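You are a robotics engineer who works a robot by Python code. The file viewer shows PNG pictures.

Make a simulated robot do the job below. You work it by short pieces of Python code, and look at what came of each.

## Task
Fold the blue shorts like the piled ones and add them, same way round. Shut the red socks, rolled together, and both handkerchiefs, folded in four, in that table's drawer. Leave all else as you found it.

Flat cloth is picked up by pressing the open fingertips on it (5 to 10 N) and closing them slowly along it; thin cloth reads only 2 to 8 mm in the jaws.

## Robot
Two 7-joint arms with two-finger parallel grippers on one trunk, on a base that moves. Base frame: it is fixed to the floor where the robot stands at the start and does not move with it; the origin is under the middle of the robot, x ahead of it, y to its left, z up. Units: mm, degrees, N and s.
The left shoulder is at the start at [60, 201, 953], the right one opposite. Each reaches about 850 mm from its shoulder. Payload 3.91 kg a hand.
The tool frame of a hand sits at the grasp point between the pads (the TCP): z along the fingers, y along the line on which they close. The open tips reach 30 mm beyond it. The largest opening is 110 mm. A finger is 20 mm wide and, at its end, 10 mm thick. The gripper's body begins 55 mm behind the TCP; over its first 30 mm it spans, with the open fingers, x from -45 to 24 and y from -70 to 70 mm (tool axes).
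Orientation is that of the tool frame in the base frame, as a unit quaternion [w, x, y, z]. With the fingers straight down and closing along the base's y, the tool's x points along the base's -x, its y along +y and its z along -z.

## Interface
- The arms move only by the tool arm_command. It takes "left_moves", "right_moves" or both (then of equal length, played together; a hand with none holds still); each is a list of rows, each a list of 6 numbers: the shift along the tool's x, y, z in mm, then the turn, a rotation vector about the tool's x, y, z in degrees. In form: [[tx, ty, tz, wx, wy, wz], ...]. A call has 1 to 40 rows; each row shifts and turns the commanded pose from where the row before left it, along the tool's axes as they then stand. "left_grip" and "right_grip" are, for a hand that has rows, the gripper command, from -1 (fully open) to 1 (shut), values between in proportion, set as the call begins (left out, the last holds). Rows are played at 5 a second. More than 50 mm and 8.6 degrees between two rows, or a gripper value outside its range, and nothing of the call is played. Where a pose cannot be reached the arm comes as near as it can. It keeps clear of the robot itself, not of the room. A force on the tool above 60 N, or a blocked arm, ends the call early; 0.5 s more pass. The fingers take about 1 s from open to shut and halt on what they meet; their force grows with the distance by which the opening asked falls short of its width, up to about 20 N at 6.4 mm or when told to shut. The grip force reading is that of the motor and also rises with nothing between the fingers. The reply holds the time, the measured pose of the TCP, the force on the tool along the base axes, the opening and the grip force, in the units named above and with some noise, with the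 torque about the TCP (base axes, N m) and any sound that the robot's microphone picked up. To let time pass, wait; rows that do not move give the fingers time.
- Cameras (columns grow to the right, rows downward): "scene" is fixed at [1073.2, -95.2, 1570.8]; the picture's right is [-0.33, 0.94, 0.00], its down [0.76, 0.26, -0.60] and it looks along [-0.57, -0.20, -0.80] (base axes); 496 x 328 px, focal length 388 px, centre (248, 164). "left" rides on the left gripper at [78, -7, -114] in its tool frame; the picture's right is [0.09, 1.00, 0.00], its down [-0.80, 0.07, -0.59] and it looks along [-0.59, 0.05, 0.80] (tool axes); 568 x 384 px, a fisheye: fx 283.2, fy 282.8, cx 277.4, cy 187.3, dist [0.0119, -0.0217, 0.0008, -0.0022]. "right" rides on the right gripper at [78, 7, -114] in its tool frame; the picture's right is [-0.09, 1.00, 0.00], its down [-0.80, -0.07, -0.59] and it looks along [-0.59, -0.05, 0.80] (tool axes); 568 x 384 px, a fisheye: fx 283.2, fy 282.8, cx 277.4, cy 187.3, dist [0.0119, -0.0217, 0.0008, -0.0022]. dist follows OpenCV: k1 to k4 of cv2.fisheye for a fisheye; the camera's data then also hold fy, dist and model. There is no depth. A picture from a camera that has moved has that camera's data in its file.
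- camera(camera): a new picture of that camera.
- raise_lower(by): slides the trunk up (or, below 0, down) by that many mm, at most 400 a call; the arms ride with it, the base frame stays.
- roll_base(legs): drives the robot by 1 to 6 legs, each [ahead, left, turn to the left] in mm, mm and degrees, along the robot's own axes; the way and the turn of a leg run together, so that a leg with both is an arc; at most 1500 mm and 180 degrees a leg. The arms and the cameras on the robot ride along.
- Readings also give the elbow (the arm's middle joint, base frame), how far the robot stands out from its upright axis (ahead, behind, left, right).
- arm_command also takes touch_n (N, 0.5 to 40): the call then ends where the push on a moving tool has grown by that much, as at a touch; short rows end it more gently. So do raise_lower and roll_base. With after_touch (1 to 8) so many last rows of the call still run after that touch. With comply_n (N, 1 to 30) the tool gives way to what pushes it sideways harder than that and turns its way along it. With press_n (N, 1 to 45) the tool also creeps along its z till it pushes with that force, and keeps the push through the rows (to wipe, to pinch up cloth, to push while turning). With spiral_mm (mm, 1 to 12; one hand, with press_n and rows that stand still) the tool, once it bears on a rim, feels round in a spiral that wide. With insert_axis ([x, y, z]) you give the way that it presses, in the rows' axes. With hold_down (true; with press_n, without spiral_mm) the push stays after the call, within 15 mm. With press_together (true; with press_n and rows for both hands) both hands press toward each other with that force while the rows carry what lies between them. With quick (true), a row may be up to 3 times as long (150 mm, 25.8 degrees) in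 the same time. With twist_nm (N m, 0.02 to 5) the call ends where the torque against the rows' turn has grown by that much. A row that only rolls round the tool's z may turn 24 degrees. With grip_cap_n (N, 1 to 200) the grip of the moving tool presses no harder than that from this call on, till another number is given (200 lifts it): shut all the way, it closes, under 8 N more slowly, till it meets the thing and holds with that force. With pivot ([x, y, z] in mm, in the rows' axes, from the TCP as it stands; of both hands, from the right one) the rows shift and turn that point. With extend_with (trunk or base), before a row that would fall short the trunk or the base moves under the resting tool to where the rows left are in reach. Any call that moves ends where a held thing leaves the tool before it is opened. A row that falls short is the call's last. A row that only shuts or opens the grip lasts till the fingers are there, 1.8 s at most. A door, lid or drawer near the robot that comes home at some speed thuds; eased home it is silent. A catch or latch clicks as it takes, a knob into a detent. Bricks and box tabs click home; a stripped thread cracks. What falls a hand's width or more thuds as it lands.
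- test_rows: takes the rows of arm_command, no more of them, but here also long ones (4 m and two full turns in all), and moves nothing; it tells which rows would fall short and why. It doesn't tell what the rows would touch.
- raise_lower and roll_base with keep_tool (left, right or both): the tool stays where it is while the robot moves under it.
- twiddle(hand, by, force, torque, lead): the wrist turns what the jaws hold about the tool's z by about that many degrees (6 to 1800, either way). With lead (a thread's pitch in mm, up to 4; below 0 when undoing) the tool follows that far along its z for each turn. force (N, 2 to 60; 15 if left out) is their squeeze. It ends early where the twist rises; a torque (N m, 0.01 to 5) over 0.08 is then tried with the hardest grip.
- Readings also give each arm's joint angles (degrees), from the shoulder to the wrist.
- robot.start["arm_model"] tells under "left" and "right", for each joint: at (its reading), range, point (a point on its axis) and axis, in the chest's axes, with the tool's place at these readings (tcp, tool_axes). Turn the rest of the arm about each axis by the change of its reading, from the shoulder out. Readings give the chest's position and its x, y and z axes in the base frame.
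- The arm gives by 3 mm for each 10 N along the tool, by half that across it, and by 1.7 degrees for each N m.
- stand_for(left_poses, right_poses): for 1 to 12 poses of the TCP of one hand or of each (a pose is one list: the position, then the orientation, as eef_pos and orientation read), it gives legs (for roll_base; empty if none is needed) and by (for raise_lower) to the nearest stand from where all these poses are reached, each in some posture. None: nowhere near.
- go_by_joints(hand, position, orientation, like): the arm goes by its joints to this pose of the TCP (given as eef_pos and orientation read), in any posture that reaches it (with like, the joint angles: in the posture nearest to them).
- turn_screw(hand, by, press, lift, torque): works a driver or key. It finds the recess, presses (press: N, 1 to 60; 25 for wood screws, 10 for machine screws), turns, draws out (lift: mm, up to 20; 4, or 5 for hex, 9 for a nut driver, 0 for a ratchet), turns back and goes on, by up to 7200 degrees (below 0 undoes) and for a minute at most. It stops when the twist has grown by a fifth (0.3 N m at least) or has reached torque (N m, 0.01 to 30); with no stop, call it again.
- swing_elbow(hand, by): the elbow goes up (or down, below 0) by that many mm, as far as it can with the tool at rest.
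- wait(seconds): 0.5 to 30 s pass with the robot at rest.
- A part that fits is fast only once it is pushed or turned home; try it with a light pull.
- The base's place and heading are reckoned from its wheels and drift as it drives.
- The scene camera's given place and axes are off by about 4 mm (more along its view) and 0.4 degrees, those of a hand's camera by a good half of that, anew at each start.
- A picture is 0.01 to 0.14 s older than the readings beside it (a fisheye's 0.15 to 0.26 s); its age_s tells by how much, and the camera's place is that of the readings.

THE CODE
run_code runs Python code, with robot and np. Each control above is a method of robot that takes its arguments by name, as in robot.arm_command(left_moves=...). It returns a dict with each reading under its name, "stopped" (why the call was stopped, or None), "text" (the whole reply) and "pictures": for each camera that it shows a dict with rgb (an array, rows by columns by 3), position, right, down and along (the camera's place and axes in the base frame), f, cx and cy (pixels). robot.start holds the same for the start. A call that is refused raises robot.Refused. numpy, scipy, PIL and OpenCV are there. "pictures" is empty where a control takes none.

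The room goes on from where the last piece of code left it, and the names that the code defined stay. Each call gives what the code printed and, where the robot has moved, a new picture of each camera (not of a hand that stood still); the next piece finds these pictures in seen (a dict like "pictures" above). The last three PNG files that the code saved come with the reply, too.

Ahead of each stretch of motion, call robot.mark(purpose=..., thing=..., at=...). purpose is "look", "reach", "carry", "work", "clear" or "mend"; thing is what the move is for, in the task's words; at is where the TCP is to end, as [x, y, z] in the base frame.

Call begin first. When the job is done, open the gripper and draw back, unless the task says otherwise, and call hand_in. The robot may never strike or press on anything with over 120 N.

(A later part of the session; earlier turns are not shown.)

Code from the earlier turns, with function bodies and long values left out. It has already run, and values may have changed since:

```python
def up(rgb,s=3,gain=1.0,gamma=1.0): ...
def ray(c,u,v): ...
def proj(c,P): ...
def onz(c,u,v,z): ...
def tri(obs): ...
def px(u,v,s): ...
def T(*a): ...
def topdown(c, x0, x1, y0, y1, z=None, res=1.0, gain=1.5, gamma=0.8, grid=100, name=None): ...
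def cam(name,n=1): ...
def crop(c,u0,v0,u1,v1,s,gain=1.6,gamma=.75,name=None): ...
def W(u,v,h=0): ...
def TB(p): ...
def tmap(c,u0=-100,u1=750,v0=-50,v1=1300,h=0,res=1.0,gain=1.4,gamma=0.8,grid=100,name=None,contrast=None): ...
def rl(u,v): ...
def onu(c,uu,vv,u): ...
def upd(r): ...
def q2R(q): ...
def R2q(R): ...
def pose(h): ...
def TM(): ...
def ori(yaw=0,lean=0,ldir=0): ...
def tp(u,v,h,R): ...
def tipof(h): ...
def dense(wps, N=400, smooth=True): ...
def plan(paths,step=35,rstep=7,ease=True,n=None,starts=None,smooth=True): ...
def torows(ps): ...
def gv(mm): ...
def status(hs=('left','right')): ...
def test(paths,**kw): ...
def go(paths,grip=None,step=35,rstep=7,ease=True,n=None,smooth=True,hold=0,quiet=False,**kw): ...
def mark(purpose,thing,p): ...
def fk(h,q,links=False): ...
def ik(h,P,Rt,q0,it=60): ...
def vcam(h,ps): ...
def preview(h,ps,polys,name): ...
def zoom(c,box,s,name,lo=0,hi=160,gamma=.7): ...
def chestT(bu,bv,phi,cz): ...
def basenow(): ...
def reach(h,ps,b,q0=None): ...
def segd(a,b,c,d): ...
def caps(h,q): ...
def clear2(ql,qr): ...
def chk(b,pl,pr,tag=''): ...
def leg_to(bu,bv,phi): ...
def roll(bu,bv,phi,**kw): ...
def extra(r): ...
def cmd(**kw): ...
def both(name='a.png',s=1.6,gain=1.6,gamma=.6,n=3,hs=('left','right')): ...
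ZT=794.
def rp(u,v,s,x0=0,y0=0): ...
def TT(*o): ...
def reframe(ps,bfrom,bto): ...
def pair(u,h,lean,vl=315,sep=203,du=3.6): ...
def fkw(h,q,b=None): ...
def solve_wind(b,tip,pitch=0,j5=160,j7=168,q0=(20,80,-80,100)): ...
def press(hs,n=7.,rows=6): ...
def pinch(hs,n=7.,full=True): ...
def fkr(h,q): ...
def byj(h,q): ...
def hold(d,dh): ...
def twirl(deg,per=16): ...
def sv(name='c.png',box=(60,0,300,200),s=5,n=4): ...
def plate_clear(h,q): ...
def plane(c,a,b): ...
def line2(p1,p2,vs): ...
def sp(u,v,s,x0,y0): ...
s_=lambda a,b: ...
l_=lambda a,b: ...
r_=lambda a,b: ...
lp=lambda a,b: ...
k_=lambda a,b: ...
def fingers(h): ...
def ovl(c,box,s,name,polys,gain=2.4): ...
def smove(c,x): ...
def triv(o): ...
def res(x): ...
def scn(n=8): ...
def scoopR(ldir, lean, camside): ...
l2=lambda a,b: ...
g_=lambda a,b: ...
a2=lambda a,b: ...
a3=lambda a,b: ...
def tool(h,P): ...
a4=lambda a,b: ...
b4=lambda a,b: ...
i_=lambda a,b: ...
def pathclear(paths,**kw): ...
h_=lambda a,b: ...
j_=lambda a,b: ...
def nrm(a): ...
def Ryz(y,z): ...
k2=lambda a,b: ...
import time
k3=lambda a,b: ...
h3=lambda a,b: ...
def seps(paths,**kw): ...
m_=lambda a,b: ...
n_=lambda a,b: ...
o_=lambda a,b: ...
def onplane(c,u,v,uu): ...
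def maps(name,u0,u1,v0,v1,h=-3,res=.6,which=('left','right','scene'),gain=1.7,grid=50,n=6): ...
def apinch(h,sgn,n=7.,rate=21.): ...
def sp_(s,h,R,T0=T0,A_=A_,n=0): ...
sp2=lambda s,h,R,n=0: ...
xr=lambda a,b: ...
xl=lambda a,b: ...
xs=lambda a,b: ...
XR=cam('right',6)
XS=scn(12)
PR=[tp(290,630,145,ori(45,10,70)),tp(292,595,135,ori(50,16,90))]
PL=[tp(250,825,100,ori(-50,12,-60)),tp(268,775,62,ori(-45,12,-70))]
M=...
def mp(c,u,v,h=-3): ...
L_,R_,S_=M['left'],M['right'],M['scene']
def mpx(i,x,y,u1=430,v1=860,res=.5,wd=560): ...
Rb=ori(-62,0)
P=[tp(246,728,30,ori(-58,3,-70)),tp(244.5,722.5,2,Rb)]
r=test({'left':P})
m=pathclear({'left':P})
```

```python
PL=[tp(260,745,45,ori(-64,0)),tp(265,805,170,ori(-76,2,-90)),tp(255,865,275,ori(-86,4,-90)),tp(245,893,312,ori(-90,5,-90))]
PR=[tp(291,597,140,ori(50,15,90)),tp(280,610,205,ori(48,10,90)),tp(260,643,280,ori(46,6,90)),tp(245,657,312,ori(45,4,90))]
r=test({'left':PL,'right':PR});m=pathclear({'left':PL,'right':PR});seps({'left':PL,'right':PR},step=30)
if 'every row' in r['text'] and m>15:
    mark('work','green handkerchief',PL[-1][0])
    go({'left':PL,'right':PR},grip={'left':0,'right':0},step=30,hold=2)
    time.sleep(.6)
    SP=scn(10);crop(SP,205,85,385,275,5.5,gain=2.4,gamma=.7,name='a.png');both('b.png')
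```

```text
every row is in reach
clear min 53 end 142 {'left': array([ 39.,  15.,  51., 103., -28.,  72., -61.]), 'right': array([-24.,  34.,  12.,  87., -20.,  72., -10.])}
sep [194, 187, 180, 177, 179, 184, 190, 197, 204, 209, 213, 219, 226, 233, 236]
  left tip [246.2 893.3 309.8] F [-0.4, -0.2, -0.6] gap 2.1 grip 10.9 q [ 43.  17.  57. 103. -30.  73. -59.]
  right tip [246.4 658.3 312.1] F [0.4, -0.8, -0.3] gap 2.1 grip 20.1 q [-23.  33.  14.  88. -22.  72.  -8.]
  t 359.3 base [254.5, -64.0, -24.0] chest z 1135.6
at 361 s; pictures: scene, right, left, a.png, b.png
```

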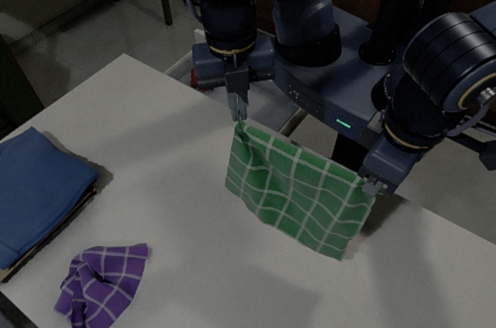

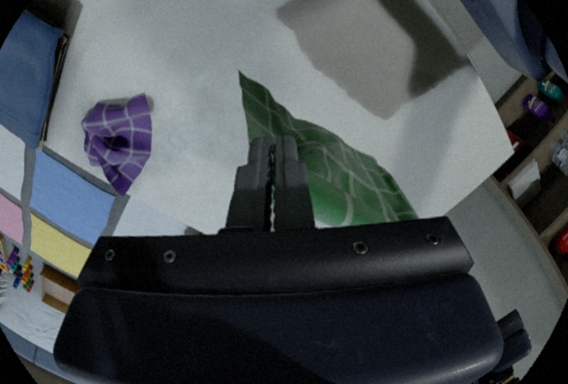

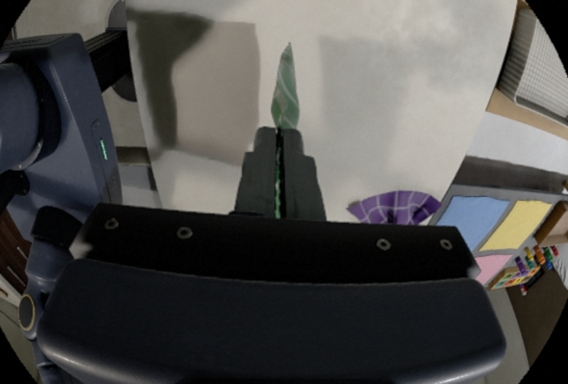

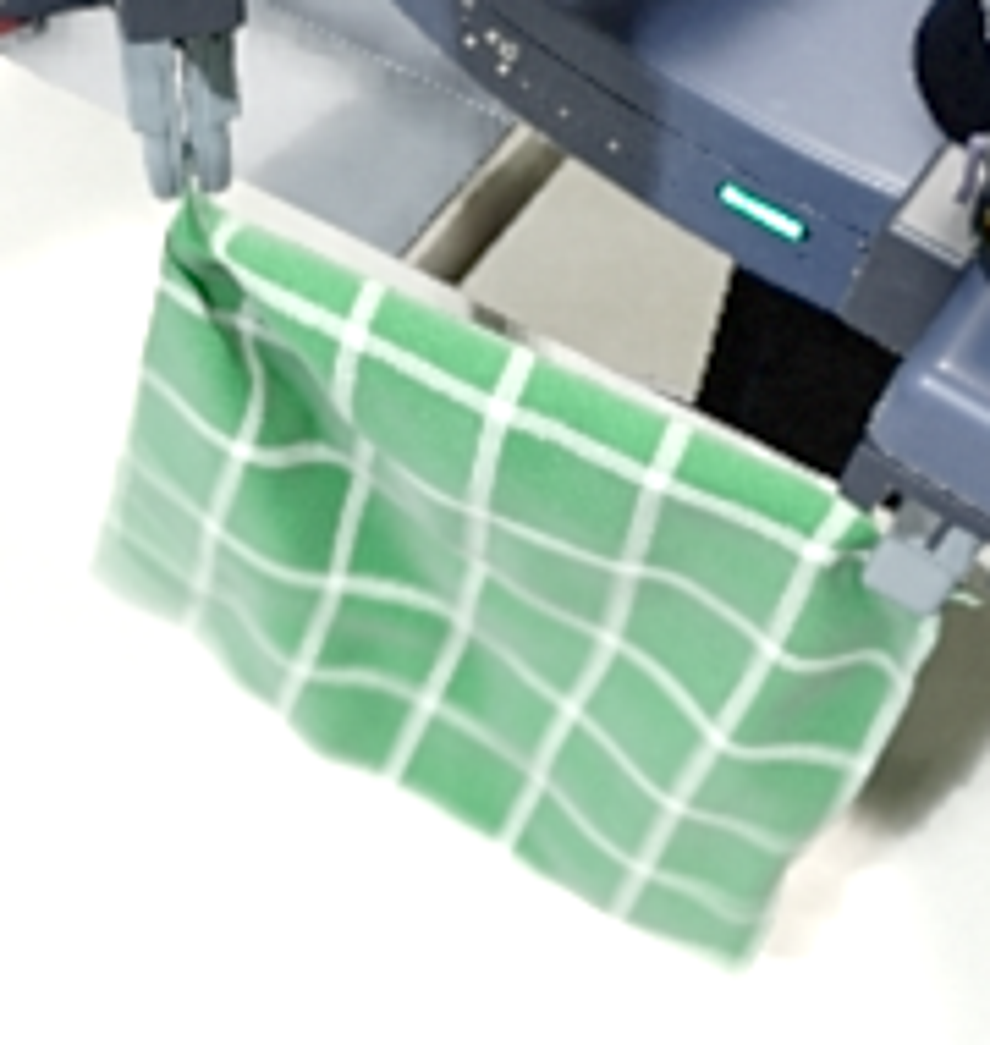

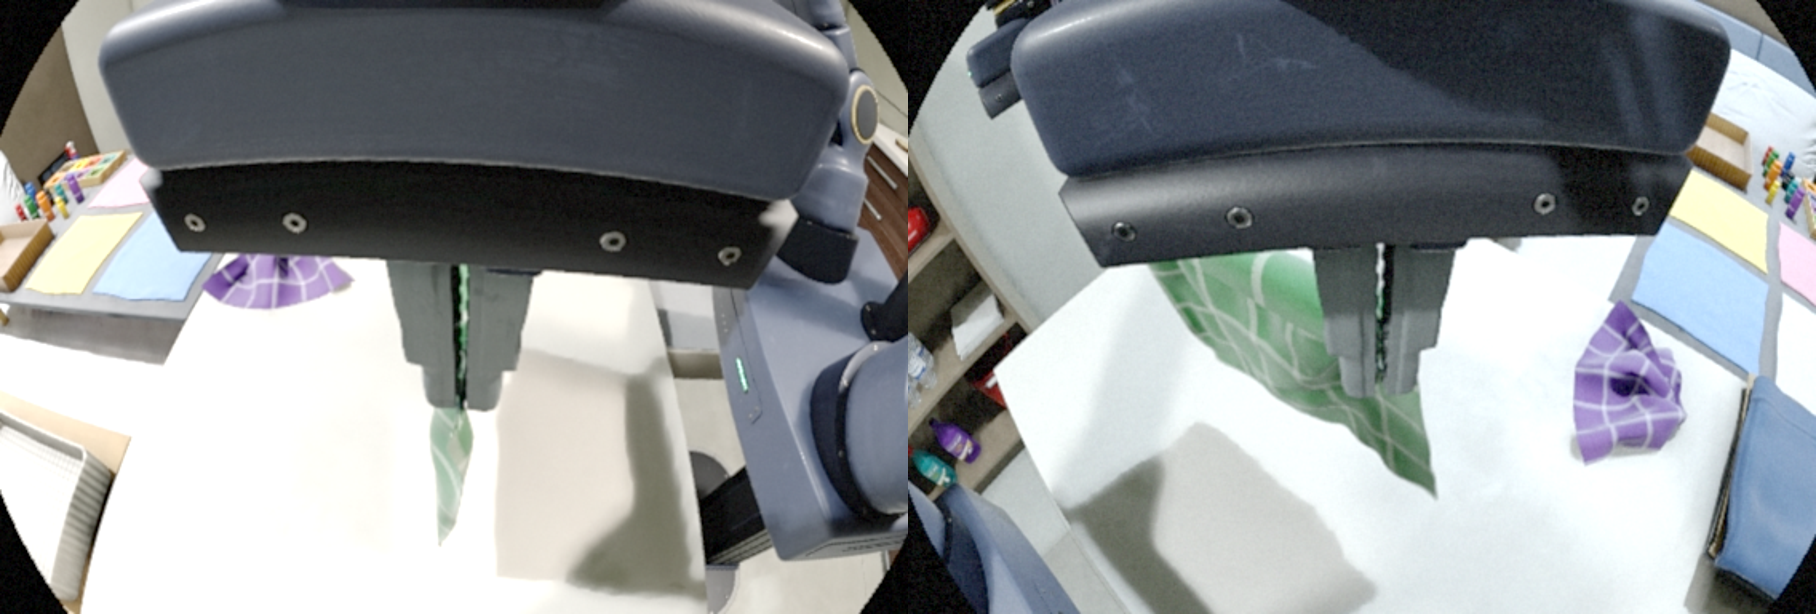

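```python
PLc=cam('left',5);PRc=cam('right',5)
m_=lambda a,b:(SP,*sp(a,b,5.5,205,85));n_=lambda a,b:(PLc,*rp(a,b,1.6));o_=lambda a,b:(PRc,*rp(a-908,b,1.6))
TT(m_(742,970),n_(441,546));TT(m_(92,570),o_(1437,499))
for q in [(190,195),(228,230),(375,280),(523,352),(680,425),(843,505),(975,600),(215,245),(355,335),(500,410),(655,478),(818,552),(933,630),(163,275)]: print(q,onplane(*m_(*q),247))
```

```text
[259.7 905.3  81.8] [2.6, 2.6]
[279.7 633.1 111.1] [0.6, 0.6]
(190, 195) [247. 658. 303.]
(228, 230) [247. 673. 297.]
(375, 280) [247. 726. 311.]
(523, 352) [247. 777. 315.]
(680, 425) [247. 826. 320.]
(843, 505) [247. 875. 324.]
(975, 600) [247. 914. 315.]
(215, 245) [247. 667. 286.]
(355, 335) [247. 721. 281.]
(500, 410) [247. 773. 285.]
(655, 478) [247. 823. 293.]
(818, 552) [247. 873. 300.]
(933, 630) [247. 908. 295.]
(163, 275) [247. 646. 258.]
at 361 s; pictures: none, as the robot has not moved
```

```python
RL=ori(-90,5,-90);RR=ori(45,4,90)
pts=[(244,245),(292,195),(365,152),(418,122)]
PL=[tp(u,895,h,RL) for u,h in pts];PR=[tp(u,656,h,RR) for u,h in pts]
r=test({'left':PL,'right':PR})
if 'every row' in r['text']:
    mark('work','green handkerchief',PR[-1][0])
    go({'left':PL,'right':PR},step=22,hold=1)
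    M=maps('a.png',200,450,590,960);both('b.png')
```

```text
every row is in reach
  left tip [418.6 895.2 122.6] F [-0.3, -1.4, -0.3] gap 2.1 grip 10.1 q [ 29.  57.  40.  74. -53.  66. -60.]
  right tip [416.9 655.1 122.1] F [0.7, 0.3, -0.2] gap 2.1 grip 20.0 q [-16.  71.   9.  51. -26.  67. -21.]
  t 365.4 base [254.5, -64.0, -24.0] chest z 1135.5
at 366 s; pictures: scene, right, left, a.png, b.png
```

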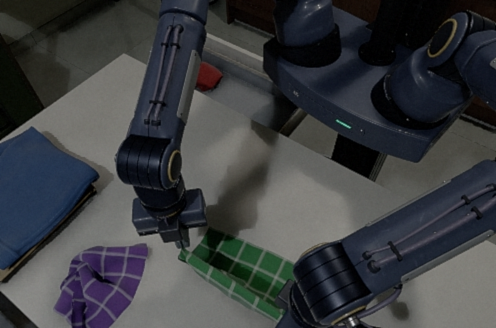

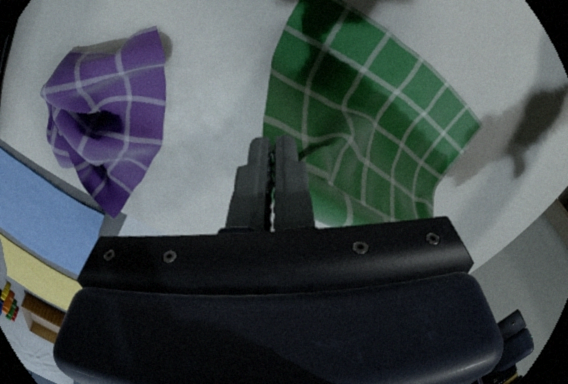

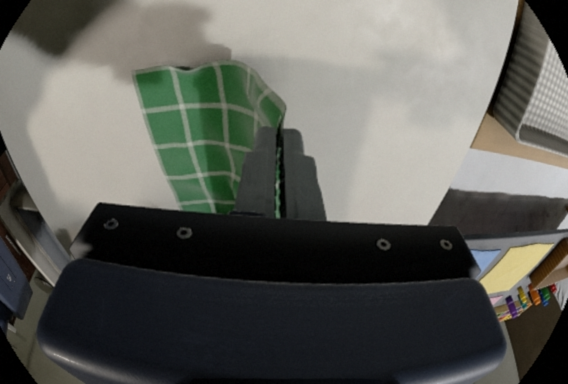

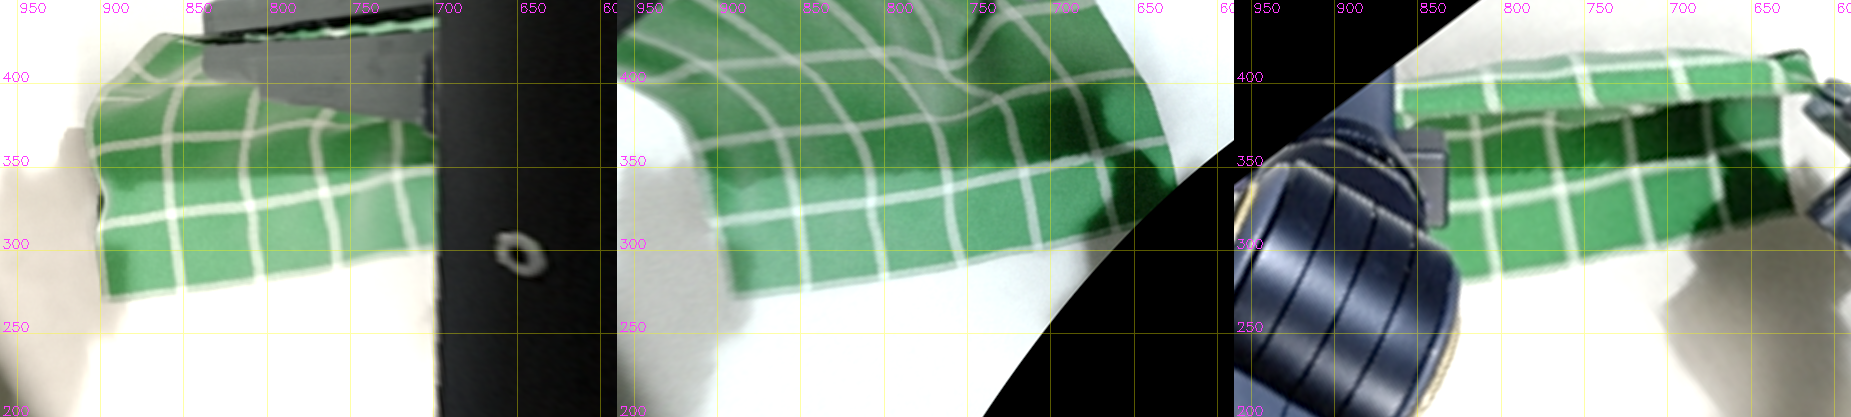

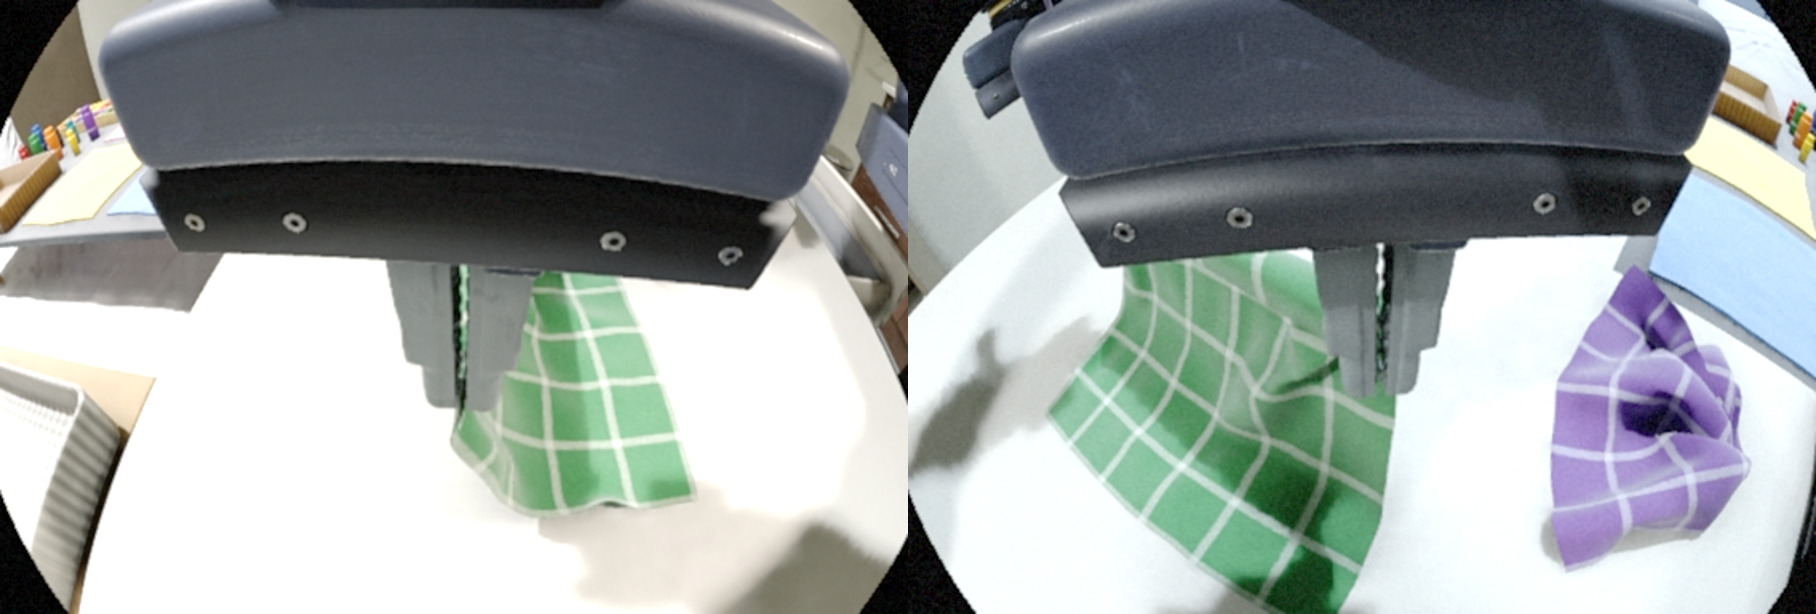

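```python
PR=[tp(415,660,100,ori(50,4,60)),tp(378,654,62,ori(54,6,56)),tp(343,649,24,ori(56,8,56))]
PL=[tp(385,898,105,ori(-85,8,-30)),tp(340,893,64,ori(-81,16,0)),tp(305,888,24,ori(-79,22,11))]
r=test({'left':PL,'right':PR});pathclear({'left':PL,'right':PR});seps({'left':PL,'right':PR},step=22)
if 'every row' in r['text']:
    mark('work','green handkerchief',PR[-1][0])
    go({'left':PL,'right':PR},step=20,hold=1)
    M=maps('a.png',220,480,590,960);both('b.png');sv('c.png',(170,200,350,328),6)
```

```text
every row is in reach
clear min 138 end 138 {'left': array([  19.,   52.,   14.,  117., -117.,   35.,   26.]), 'right': array([-13.,  69.,   6.,  78., -32.,  37., -23.])}
sep [240, 239, 239, 241, 242, 242, 242, 242, 242, 242]
  left tip [304.7 887.9  24.4] F [-0.3, -2.2, -0.6] gap 2.1 grip 10.2 q [  23.   53.   20.  118. -117.   39.   23.]
  right tip [342.5 648.6  23.9] F [0.7, 1.0, -0.3] gap 2.1 grip 19.9 q [-13.  68.   6.  80. -33.  37. -22.]
  t 368.2 base [254.4, -64.0, -24.0] chest z 1134.7
at 368 s; pictures: scene, right, left, a.png, b.png, c.png
```

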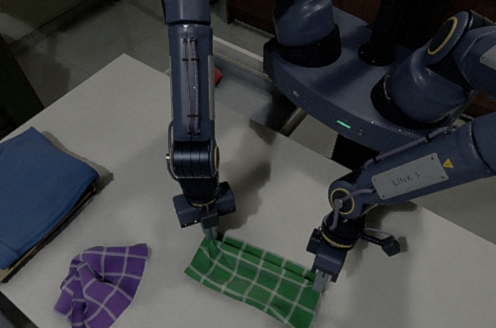

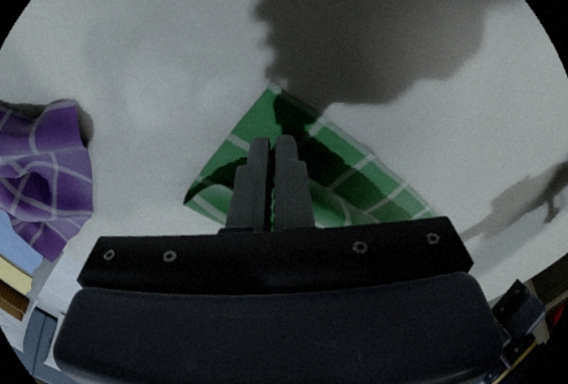

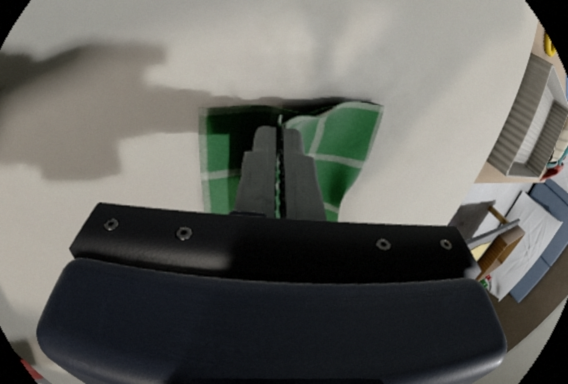

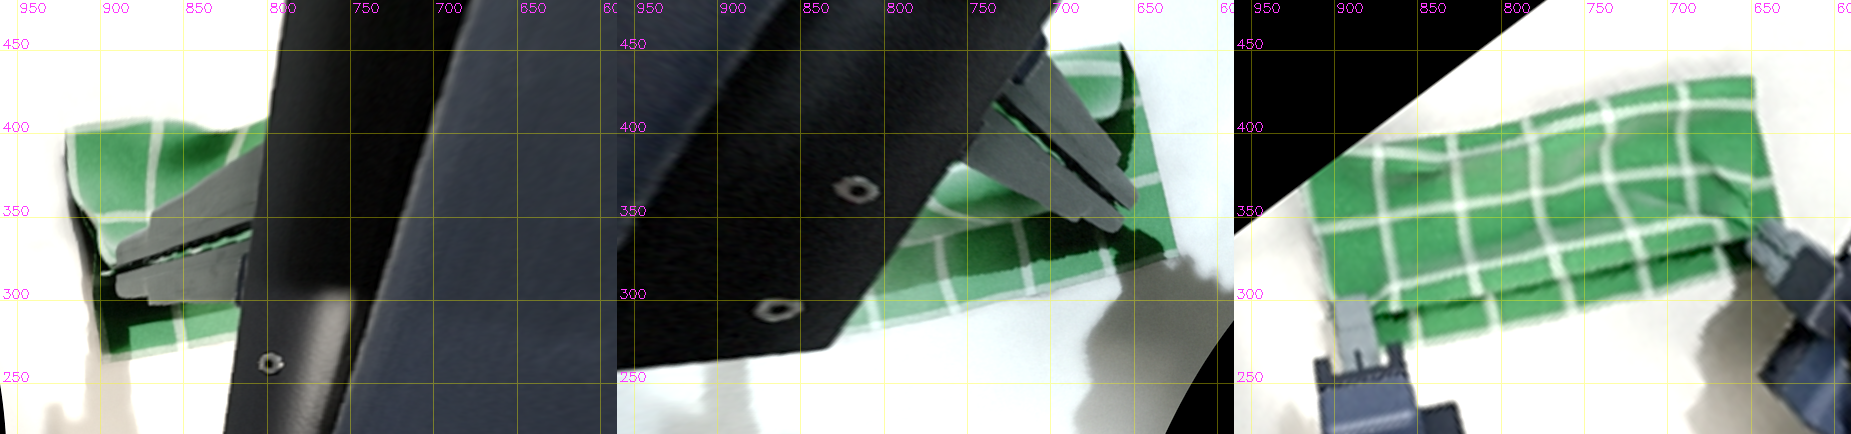

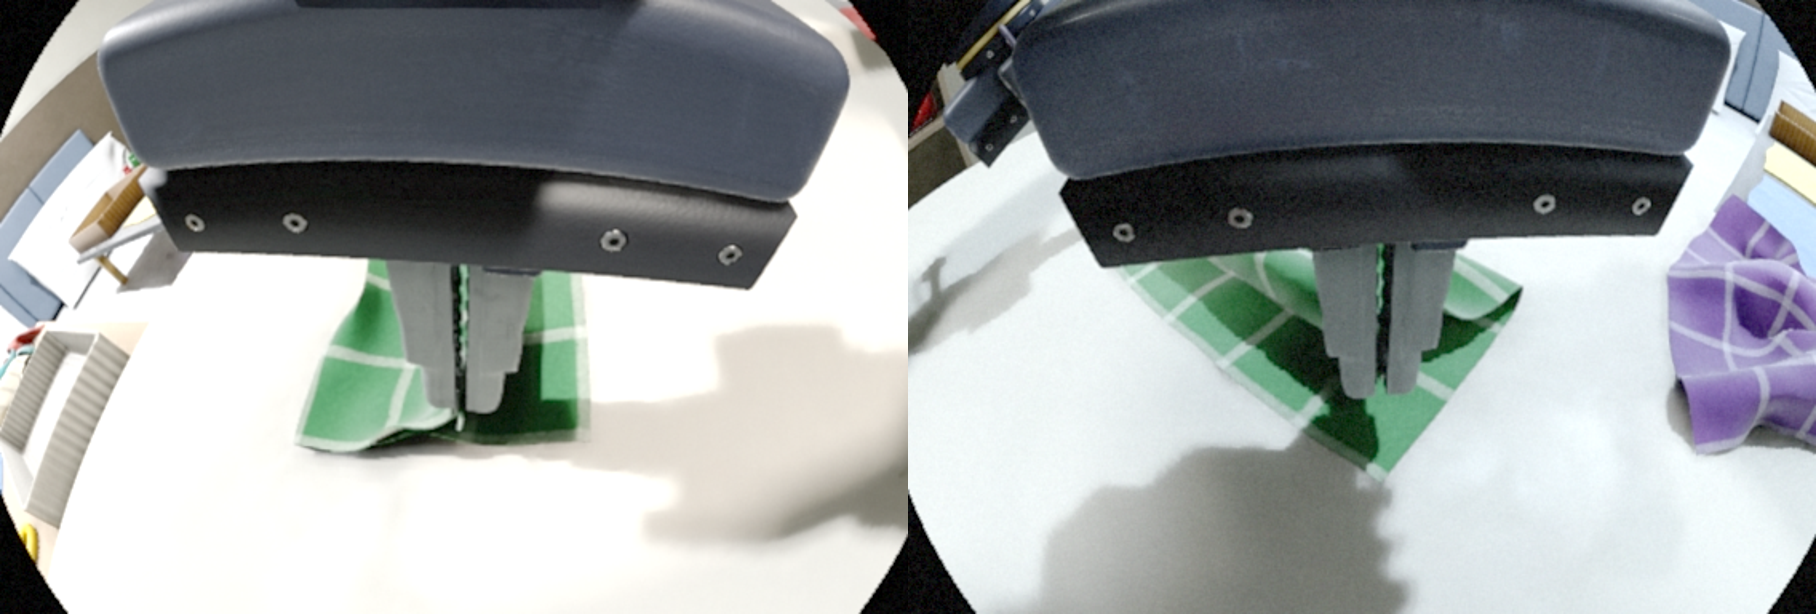

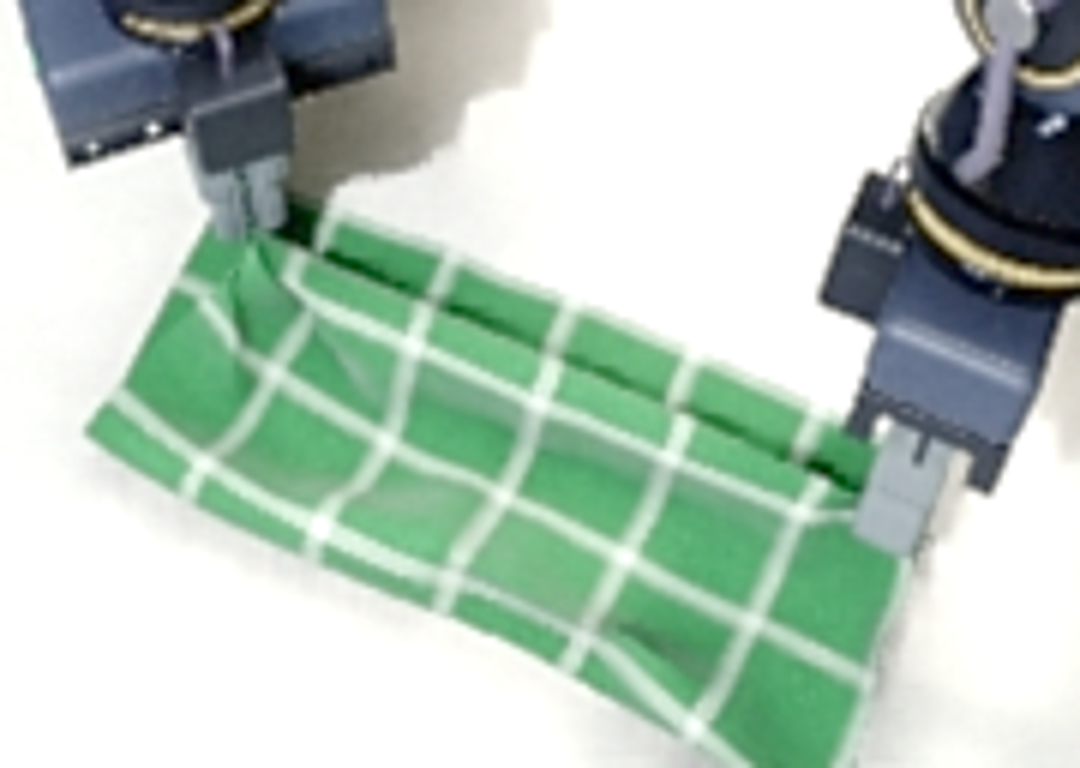

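```python
RRf=ori(56,8,56);RLf=ori(-79,22,11)
PR=[tp(358,653,48,RRf),tp(376,657,46,RRf),tp(370,656,20,RRf)]
PL=[tp(308,888,34,RLf),tp(312,888,32,RLf),tp(304,888,20,RLf)]
seps({'left':PL,'right':PR},step=14)
go({'left':PL,'right':PR},step=14)
M=maps('a.png',220,480,590,960,which=('scene',));sv('c.png',(170,200,350,328),6)
```

```text
sep [242, 242, 241, 240, 240, 240, 241, 241]
  left tip [304.  887.9  19.9] F [-0.5, -2.6, -0.2] gap 2.1 grip 9.9 q [  23.   53.   19.  117. -118.   39.   24.]
  right tip [369.7 656.   19.6] F [0.2, 1.4, -0.3] gap 2.1 grip 19.6 q [-12.  72.   7.  72. -32.  40. -24.]
  t 370.1 base [254.5, -64.0, -24.0] chest z 1134.7
at 370 s; pictures: scene, right, left, a.png, c.png
```

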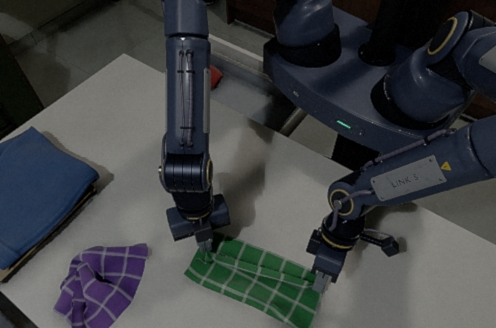

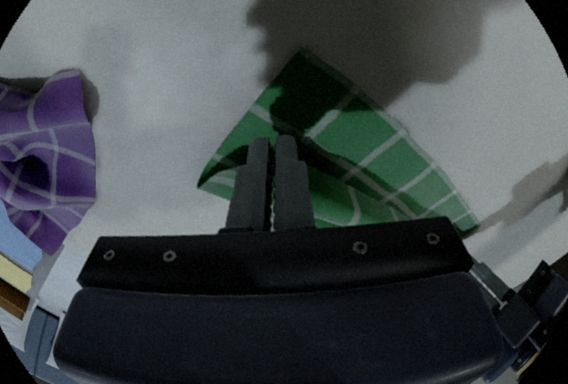

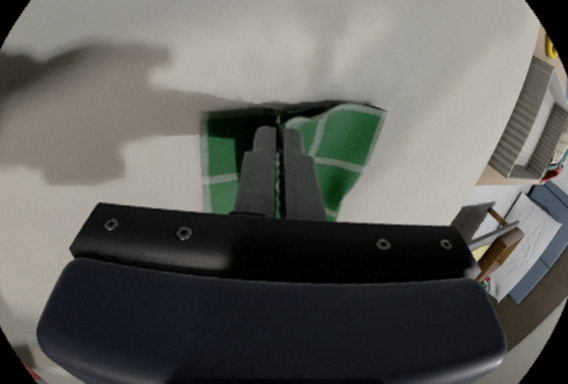

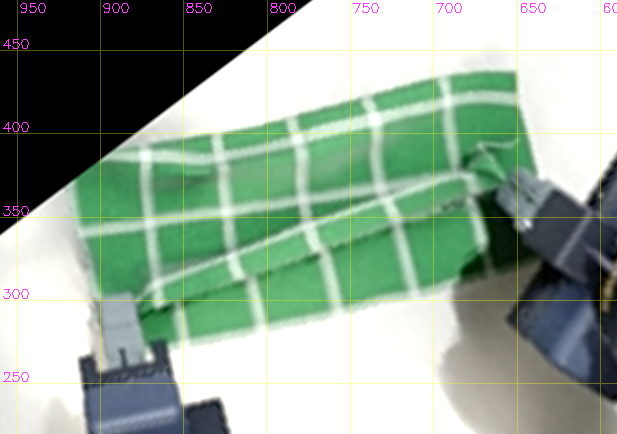

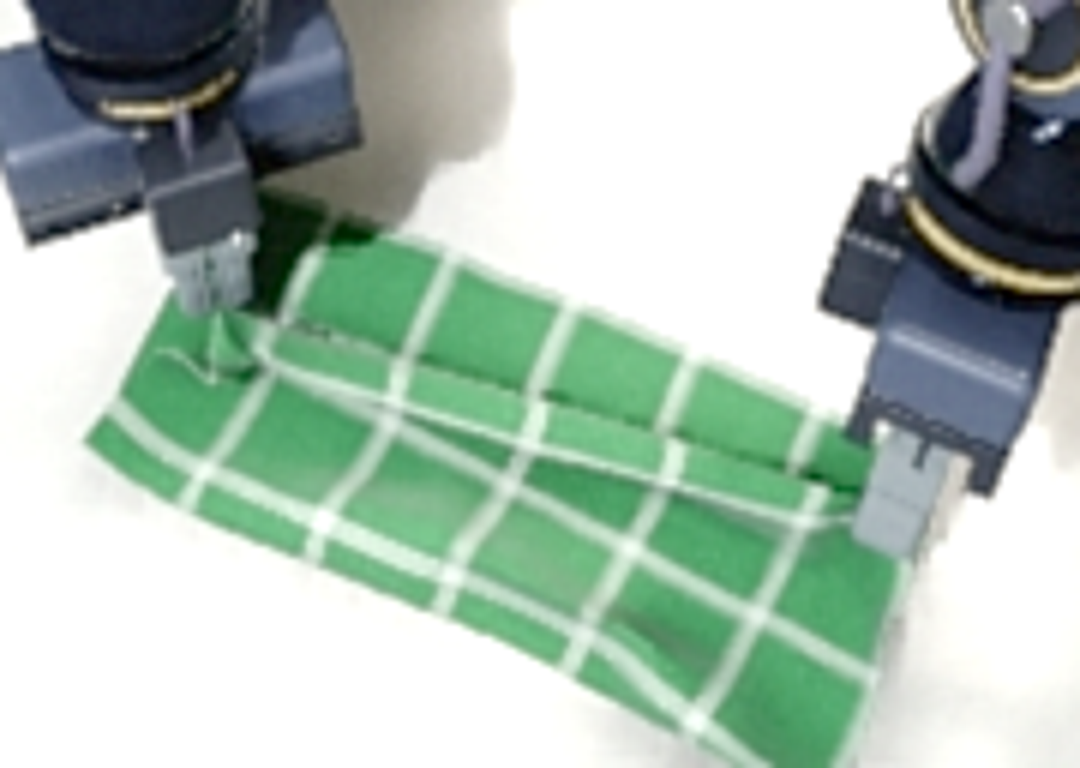

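```python
PR=[tp(400,658,66,ori(56,12,30)),tp(472,668,76,ori(56,22,15))]
PL=[tp(335,890,62,ori(-79,16,11)),tp(408,897,84,ori(-79,8,11))]
PR2=[tp(428,662,82,ori(56,14,25)),tp(388,657,58,ori(56,10,45)),tp(369,654,22,RRf)]
PL2=[tp(365,894,88,ori(-79,12,11)),tp(322,889,58,ori(-79,18,11)),tp(304,886,22,RLf)]
r=test({'left':PL+PL2,'right':PR+PR2});seps({'left':PL+PL2,'right':PR+PR2},step=20)
if 'every row' in r['text']:
    mark('mend','green handkerchief',PR2[-1][0])
    go({'left':PL,'right':PR},step=22)
    go({'left':PL2,'right':PR2},step=20)
    M=maps('a.png',220,480,590,960);sv('c.png',(170,200,350,328),6)
```

```text
every row is in reach
sep [241, 241, 241, 241, 241, 240, 239, 238, 238, 239, 240, 241, 241, 241, 241, 241, 241]
  left tip [408.  897.   84.8] F [0.0, -0.7, 0.1] gap 2.1 grip 10.5 q [ 24.  54.  28.  85. -62.  51. -37.]
  right tip [472.3 668.4  76.6] F [0.2, -0.5, 0.1] gap 2.1 grip 20.1 q [-16.  73.   5.  61. -38.  36. -21.]
  t 372.4 base [254.4, -64.0, -24.0] chest z 1135.6
  left tip [304.  885.4  21.1] F [-0.1, -1.9, 0.2] gap 2.1 grip 10.5 q [  20.   53.   16.  118. -118.   37.   26.]
  right tip [369.1 654.3  21.7] F [0.5, 0.9, -0.3] gap 2.1 grip 19.8 q [-12.  72.   8.  72. -33.  41. -24.]
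  t 374.7 base [254.5, -64.0, -24.0] chest z 1134.9
at 375 s; pictures: scene, a.png, c.png
```

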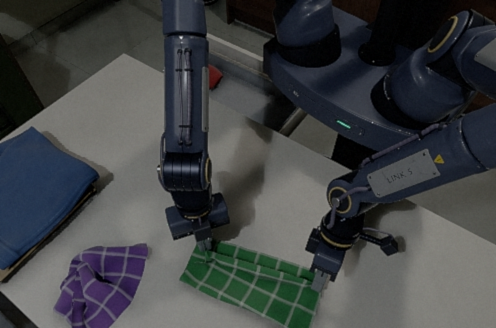

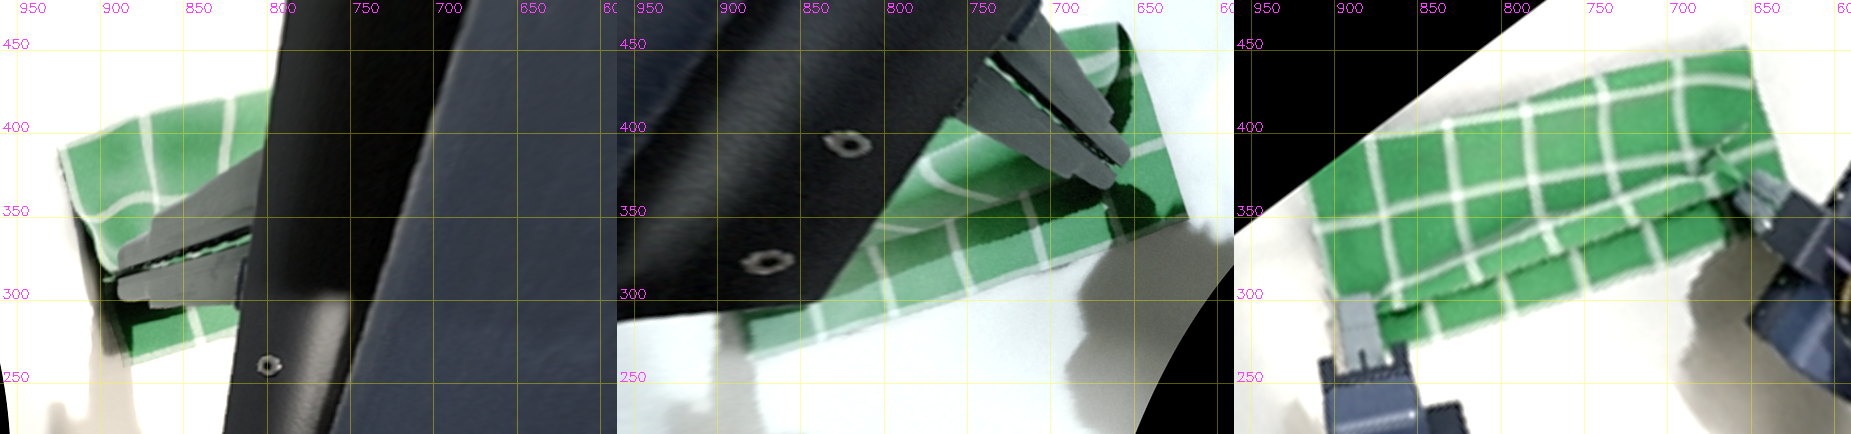

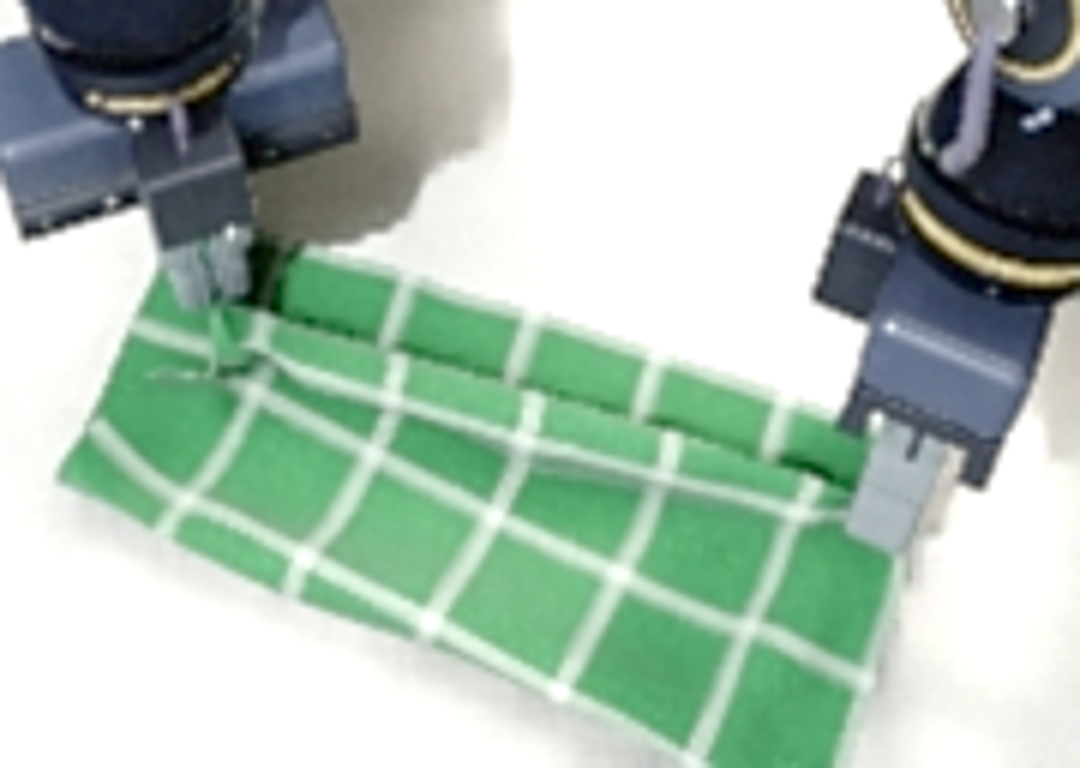

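```python
RL=ori(-90,5,-90);RR=ori(48,4,90)
PL=[tp(325,890,110,ori(-84,12,0)),tp(290,893,215,ori(-88,6,-60)),tp(250,895,275,RL)]
PR=[tp(372,656,105,ori(54,6,70)),tp(315,657,200,ori(50,4,85)),tp(250,657,257,RR)]
r=test({'left':PL,'right':PR});seps({'left':PL,'right':PR},step=30)
if 'every row' in r['text']:
    mark('mend','green handkerchief',PR[-1][0])
    go({'left':PL,'right':PR},step=28,hold=3)
    time.sleep(.8)
    SP=scn(10);crop(SP,205,105,385,285,5.5,gain=2.4,gamma=.7,name='a.png');PLc=cam('left',5);PRc=cam('right',5);both('b.png')
```

```text
every row is in reach
sep [240, 239, 238, 238, 239, 239, 239, 238, 238, 238, 238, 239, 239]
  left tip [250.2 895.3 275.2] F [-0.4, -0.6, -0.2] gap 2.1 grip 10.2 q [ 36.  18.  46. 106. -30.  66. -61.]
  right tip [250.  657.1 256.8] F [0.7, -0.3, -0.1] gap 2.1 grip 19.7 q [-22.  37.  12.  92. -23.  63. -11.]
  t 377.9 base [254.5, -64.0, -24.0] chest z 1135.3
at 379 s; pictures: scene, right, left, a.png, b.png
```

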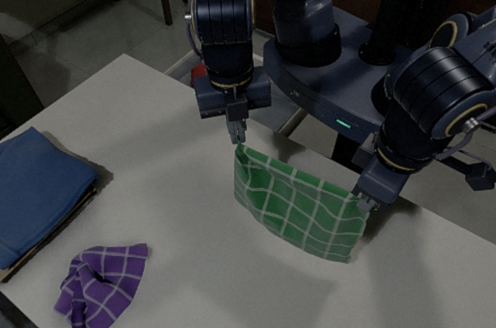

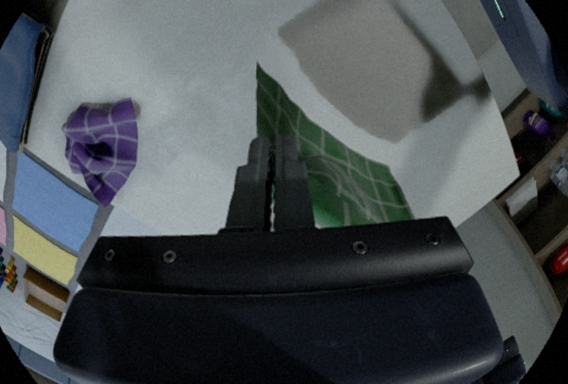

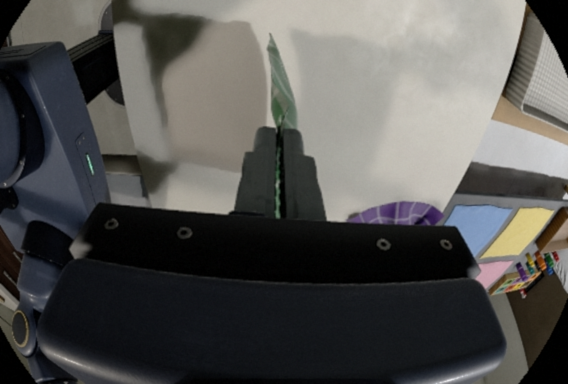

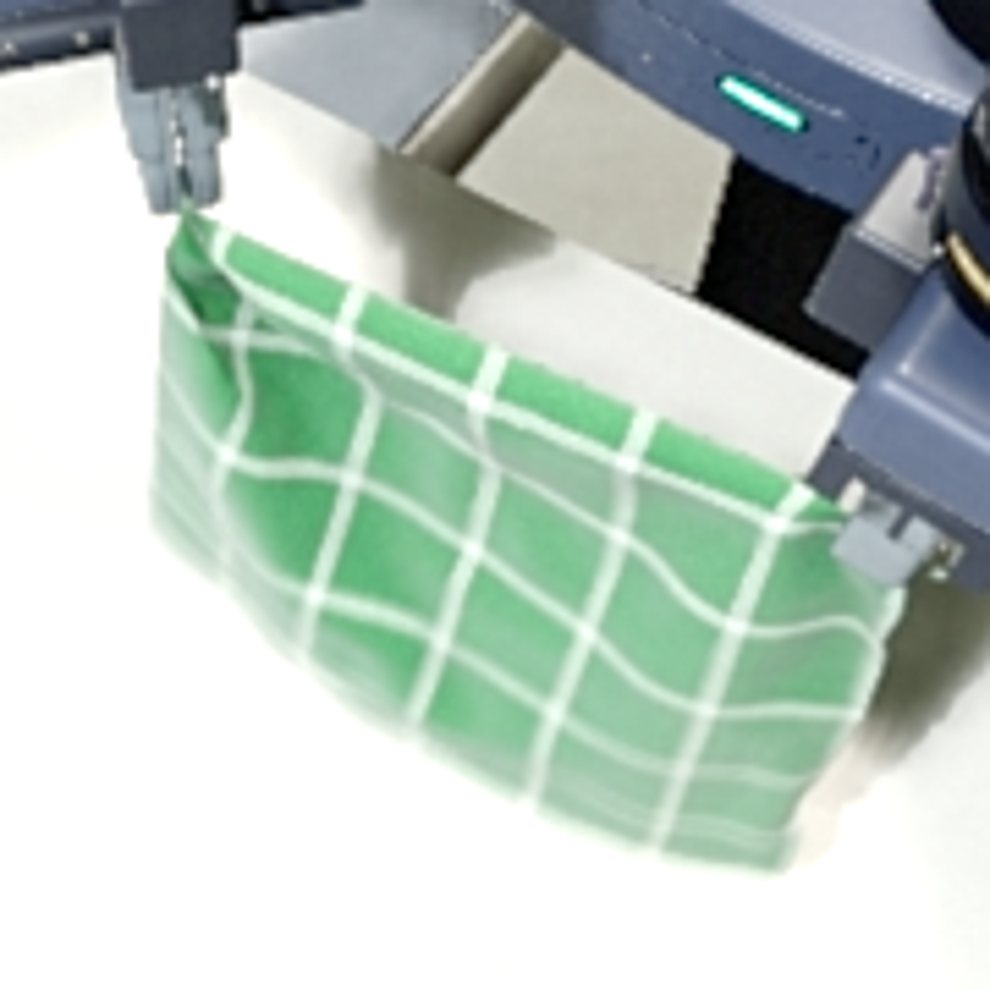

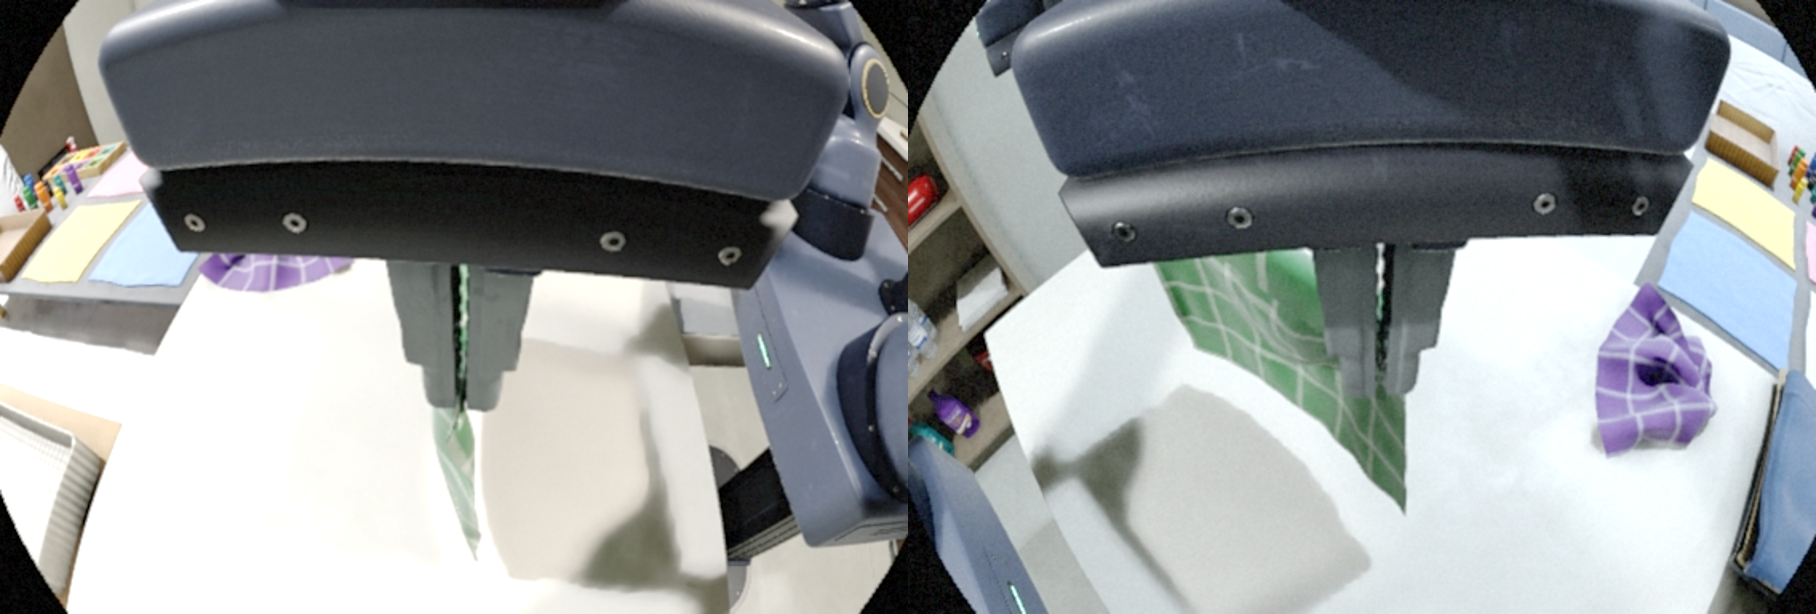

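```python
m_=lambda a,b:(SP,*sp(a,b,5.5,205,105));n_=lambda a,b:(PLc,*rp(a,b,1.6));o_=lambda a,b:(PRc,*rp(a-908,b,1.6))
TT(m_(790,872),n_(476,560),o_(1193,347));TT(m_(152,520),o_(1406,514))
```

```text
[236.3 916.4  40.9] [3.5, 1.7, 2.9]
[260.6 644.   54.3] [0.4, 0.4]
at 379 s; pictures: none, as the robot has not moved
```

```python
pts=[(256,240),(300,195),(365,152),(415,122)]
PL=[tp(u,895,h,RL) for u,h in pts];PR=[tp(u-k*4,657,h-31,RR) for k,(u,h) in enumerate(pts)]
r=test({'left':PL,'right':PR});seps({'left':PL,'right':PR},step=22)
if 'every row' in r['text']:
    mark('work','green handkerchief',PR[-1][0])
    go({'left':PL,'right':PR},step=22,hold=1)
    M=maps('a.png',200,450,590,960);both('b.png')
```

```text
every row is in reach
sep [239, 239, 240, 240, 240, 240, 240, 240, 240, 240, 240, 240, 240, 240]
  left tip [415.5 895.4 121.8] F [-0.3, -1.6, -0.2] gap 2.1 grip 10.6 q [ 26.  55.  34.  74. -48.  64. -62.]
  right tip [403.4 656.5  91.2] F [1.0, 0.4, -0.1] gap 2.1 grip 20.8 q [-15.  72.   9.  57. -27.  60. -22.]
  t 382.3 base [254.4, -64.0, -24.0] chest z 1135.5
at 382 s; pictures: scene, right, left, a.png, b.png
```

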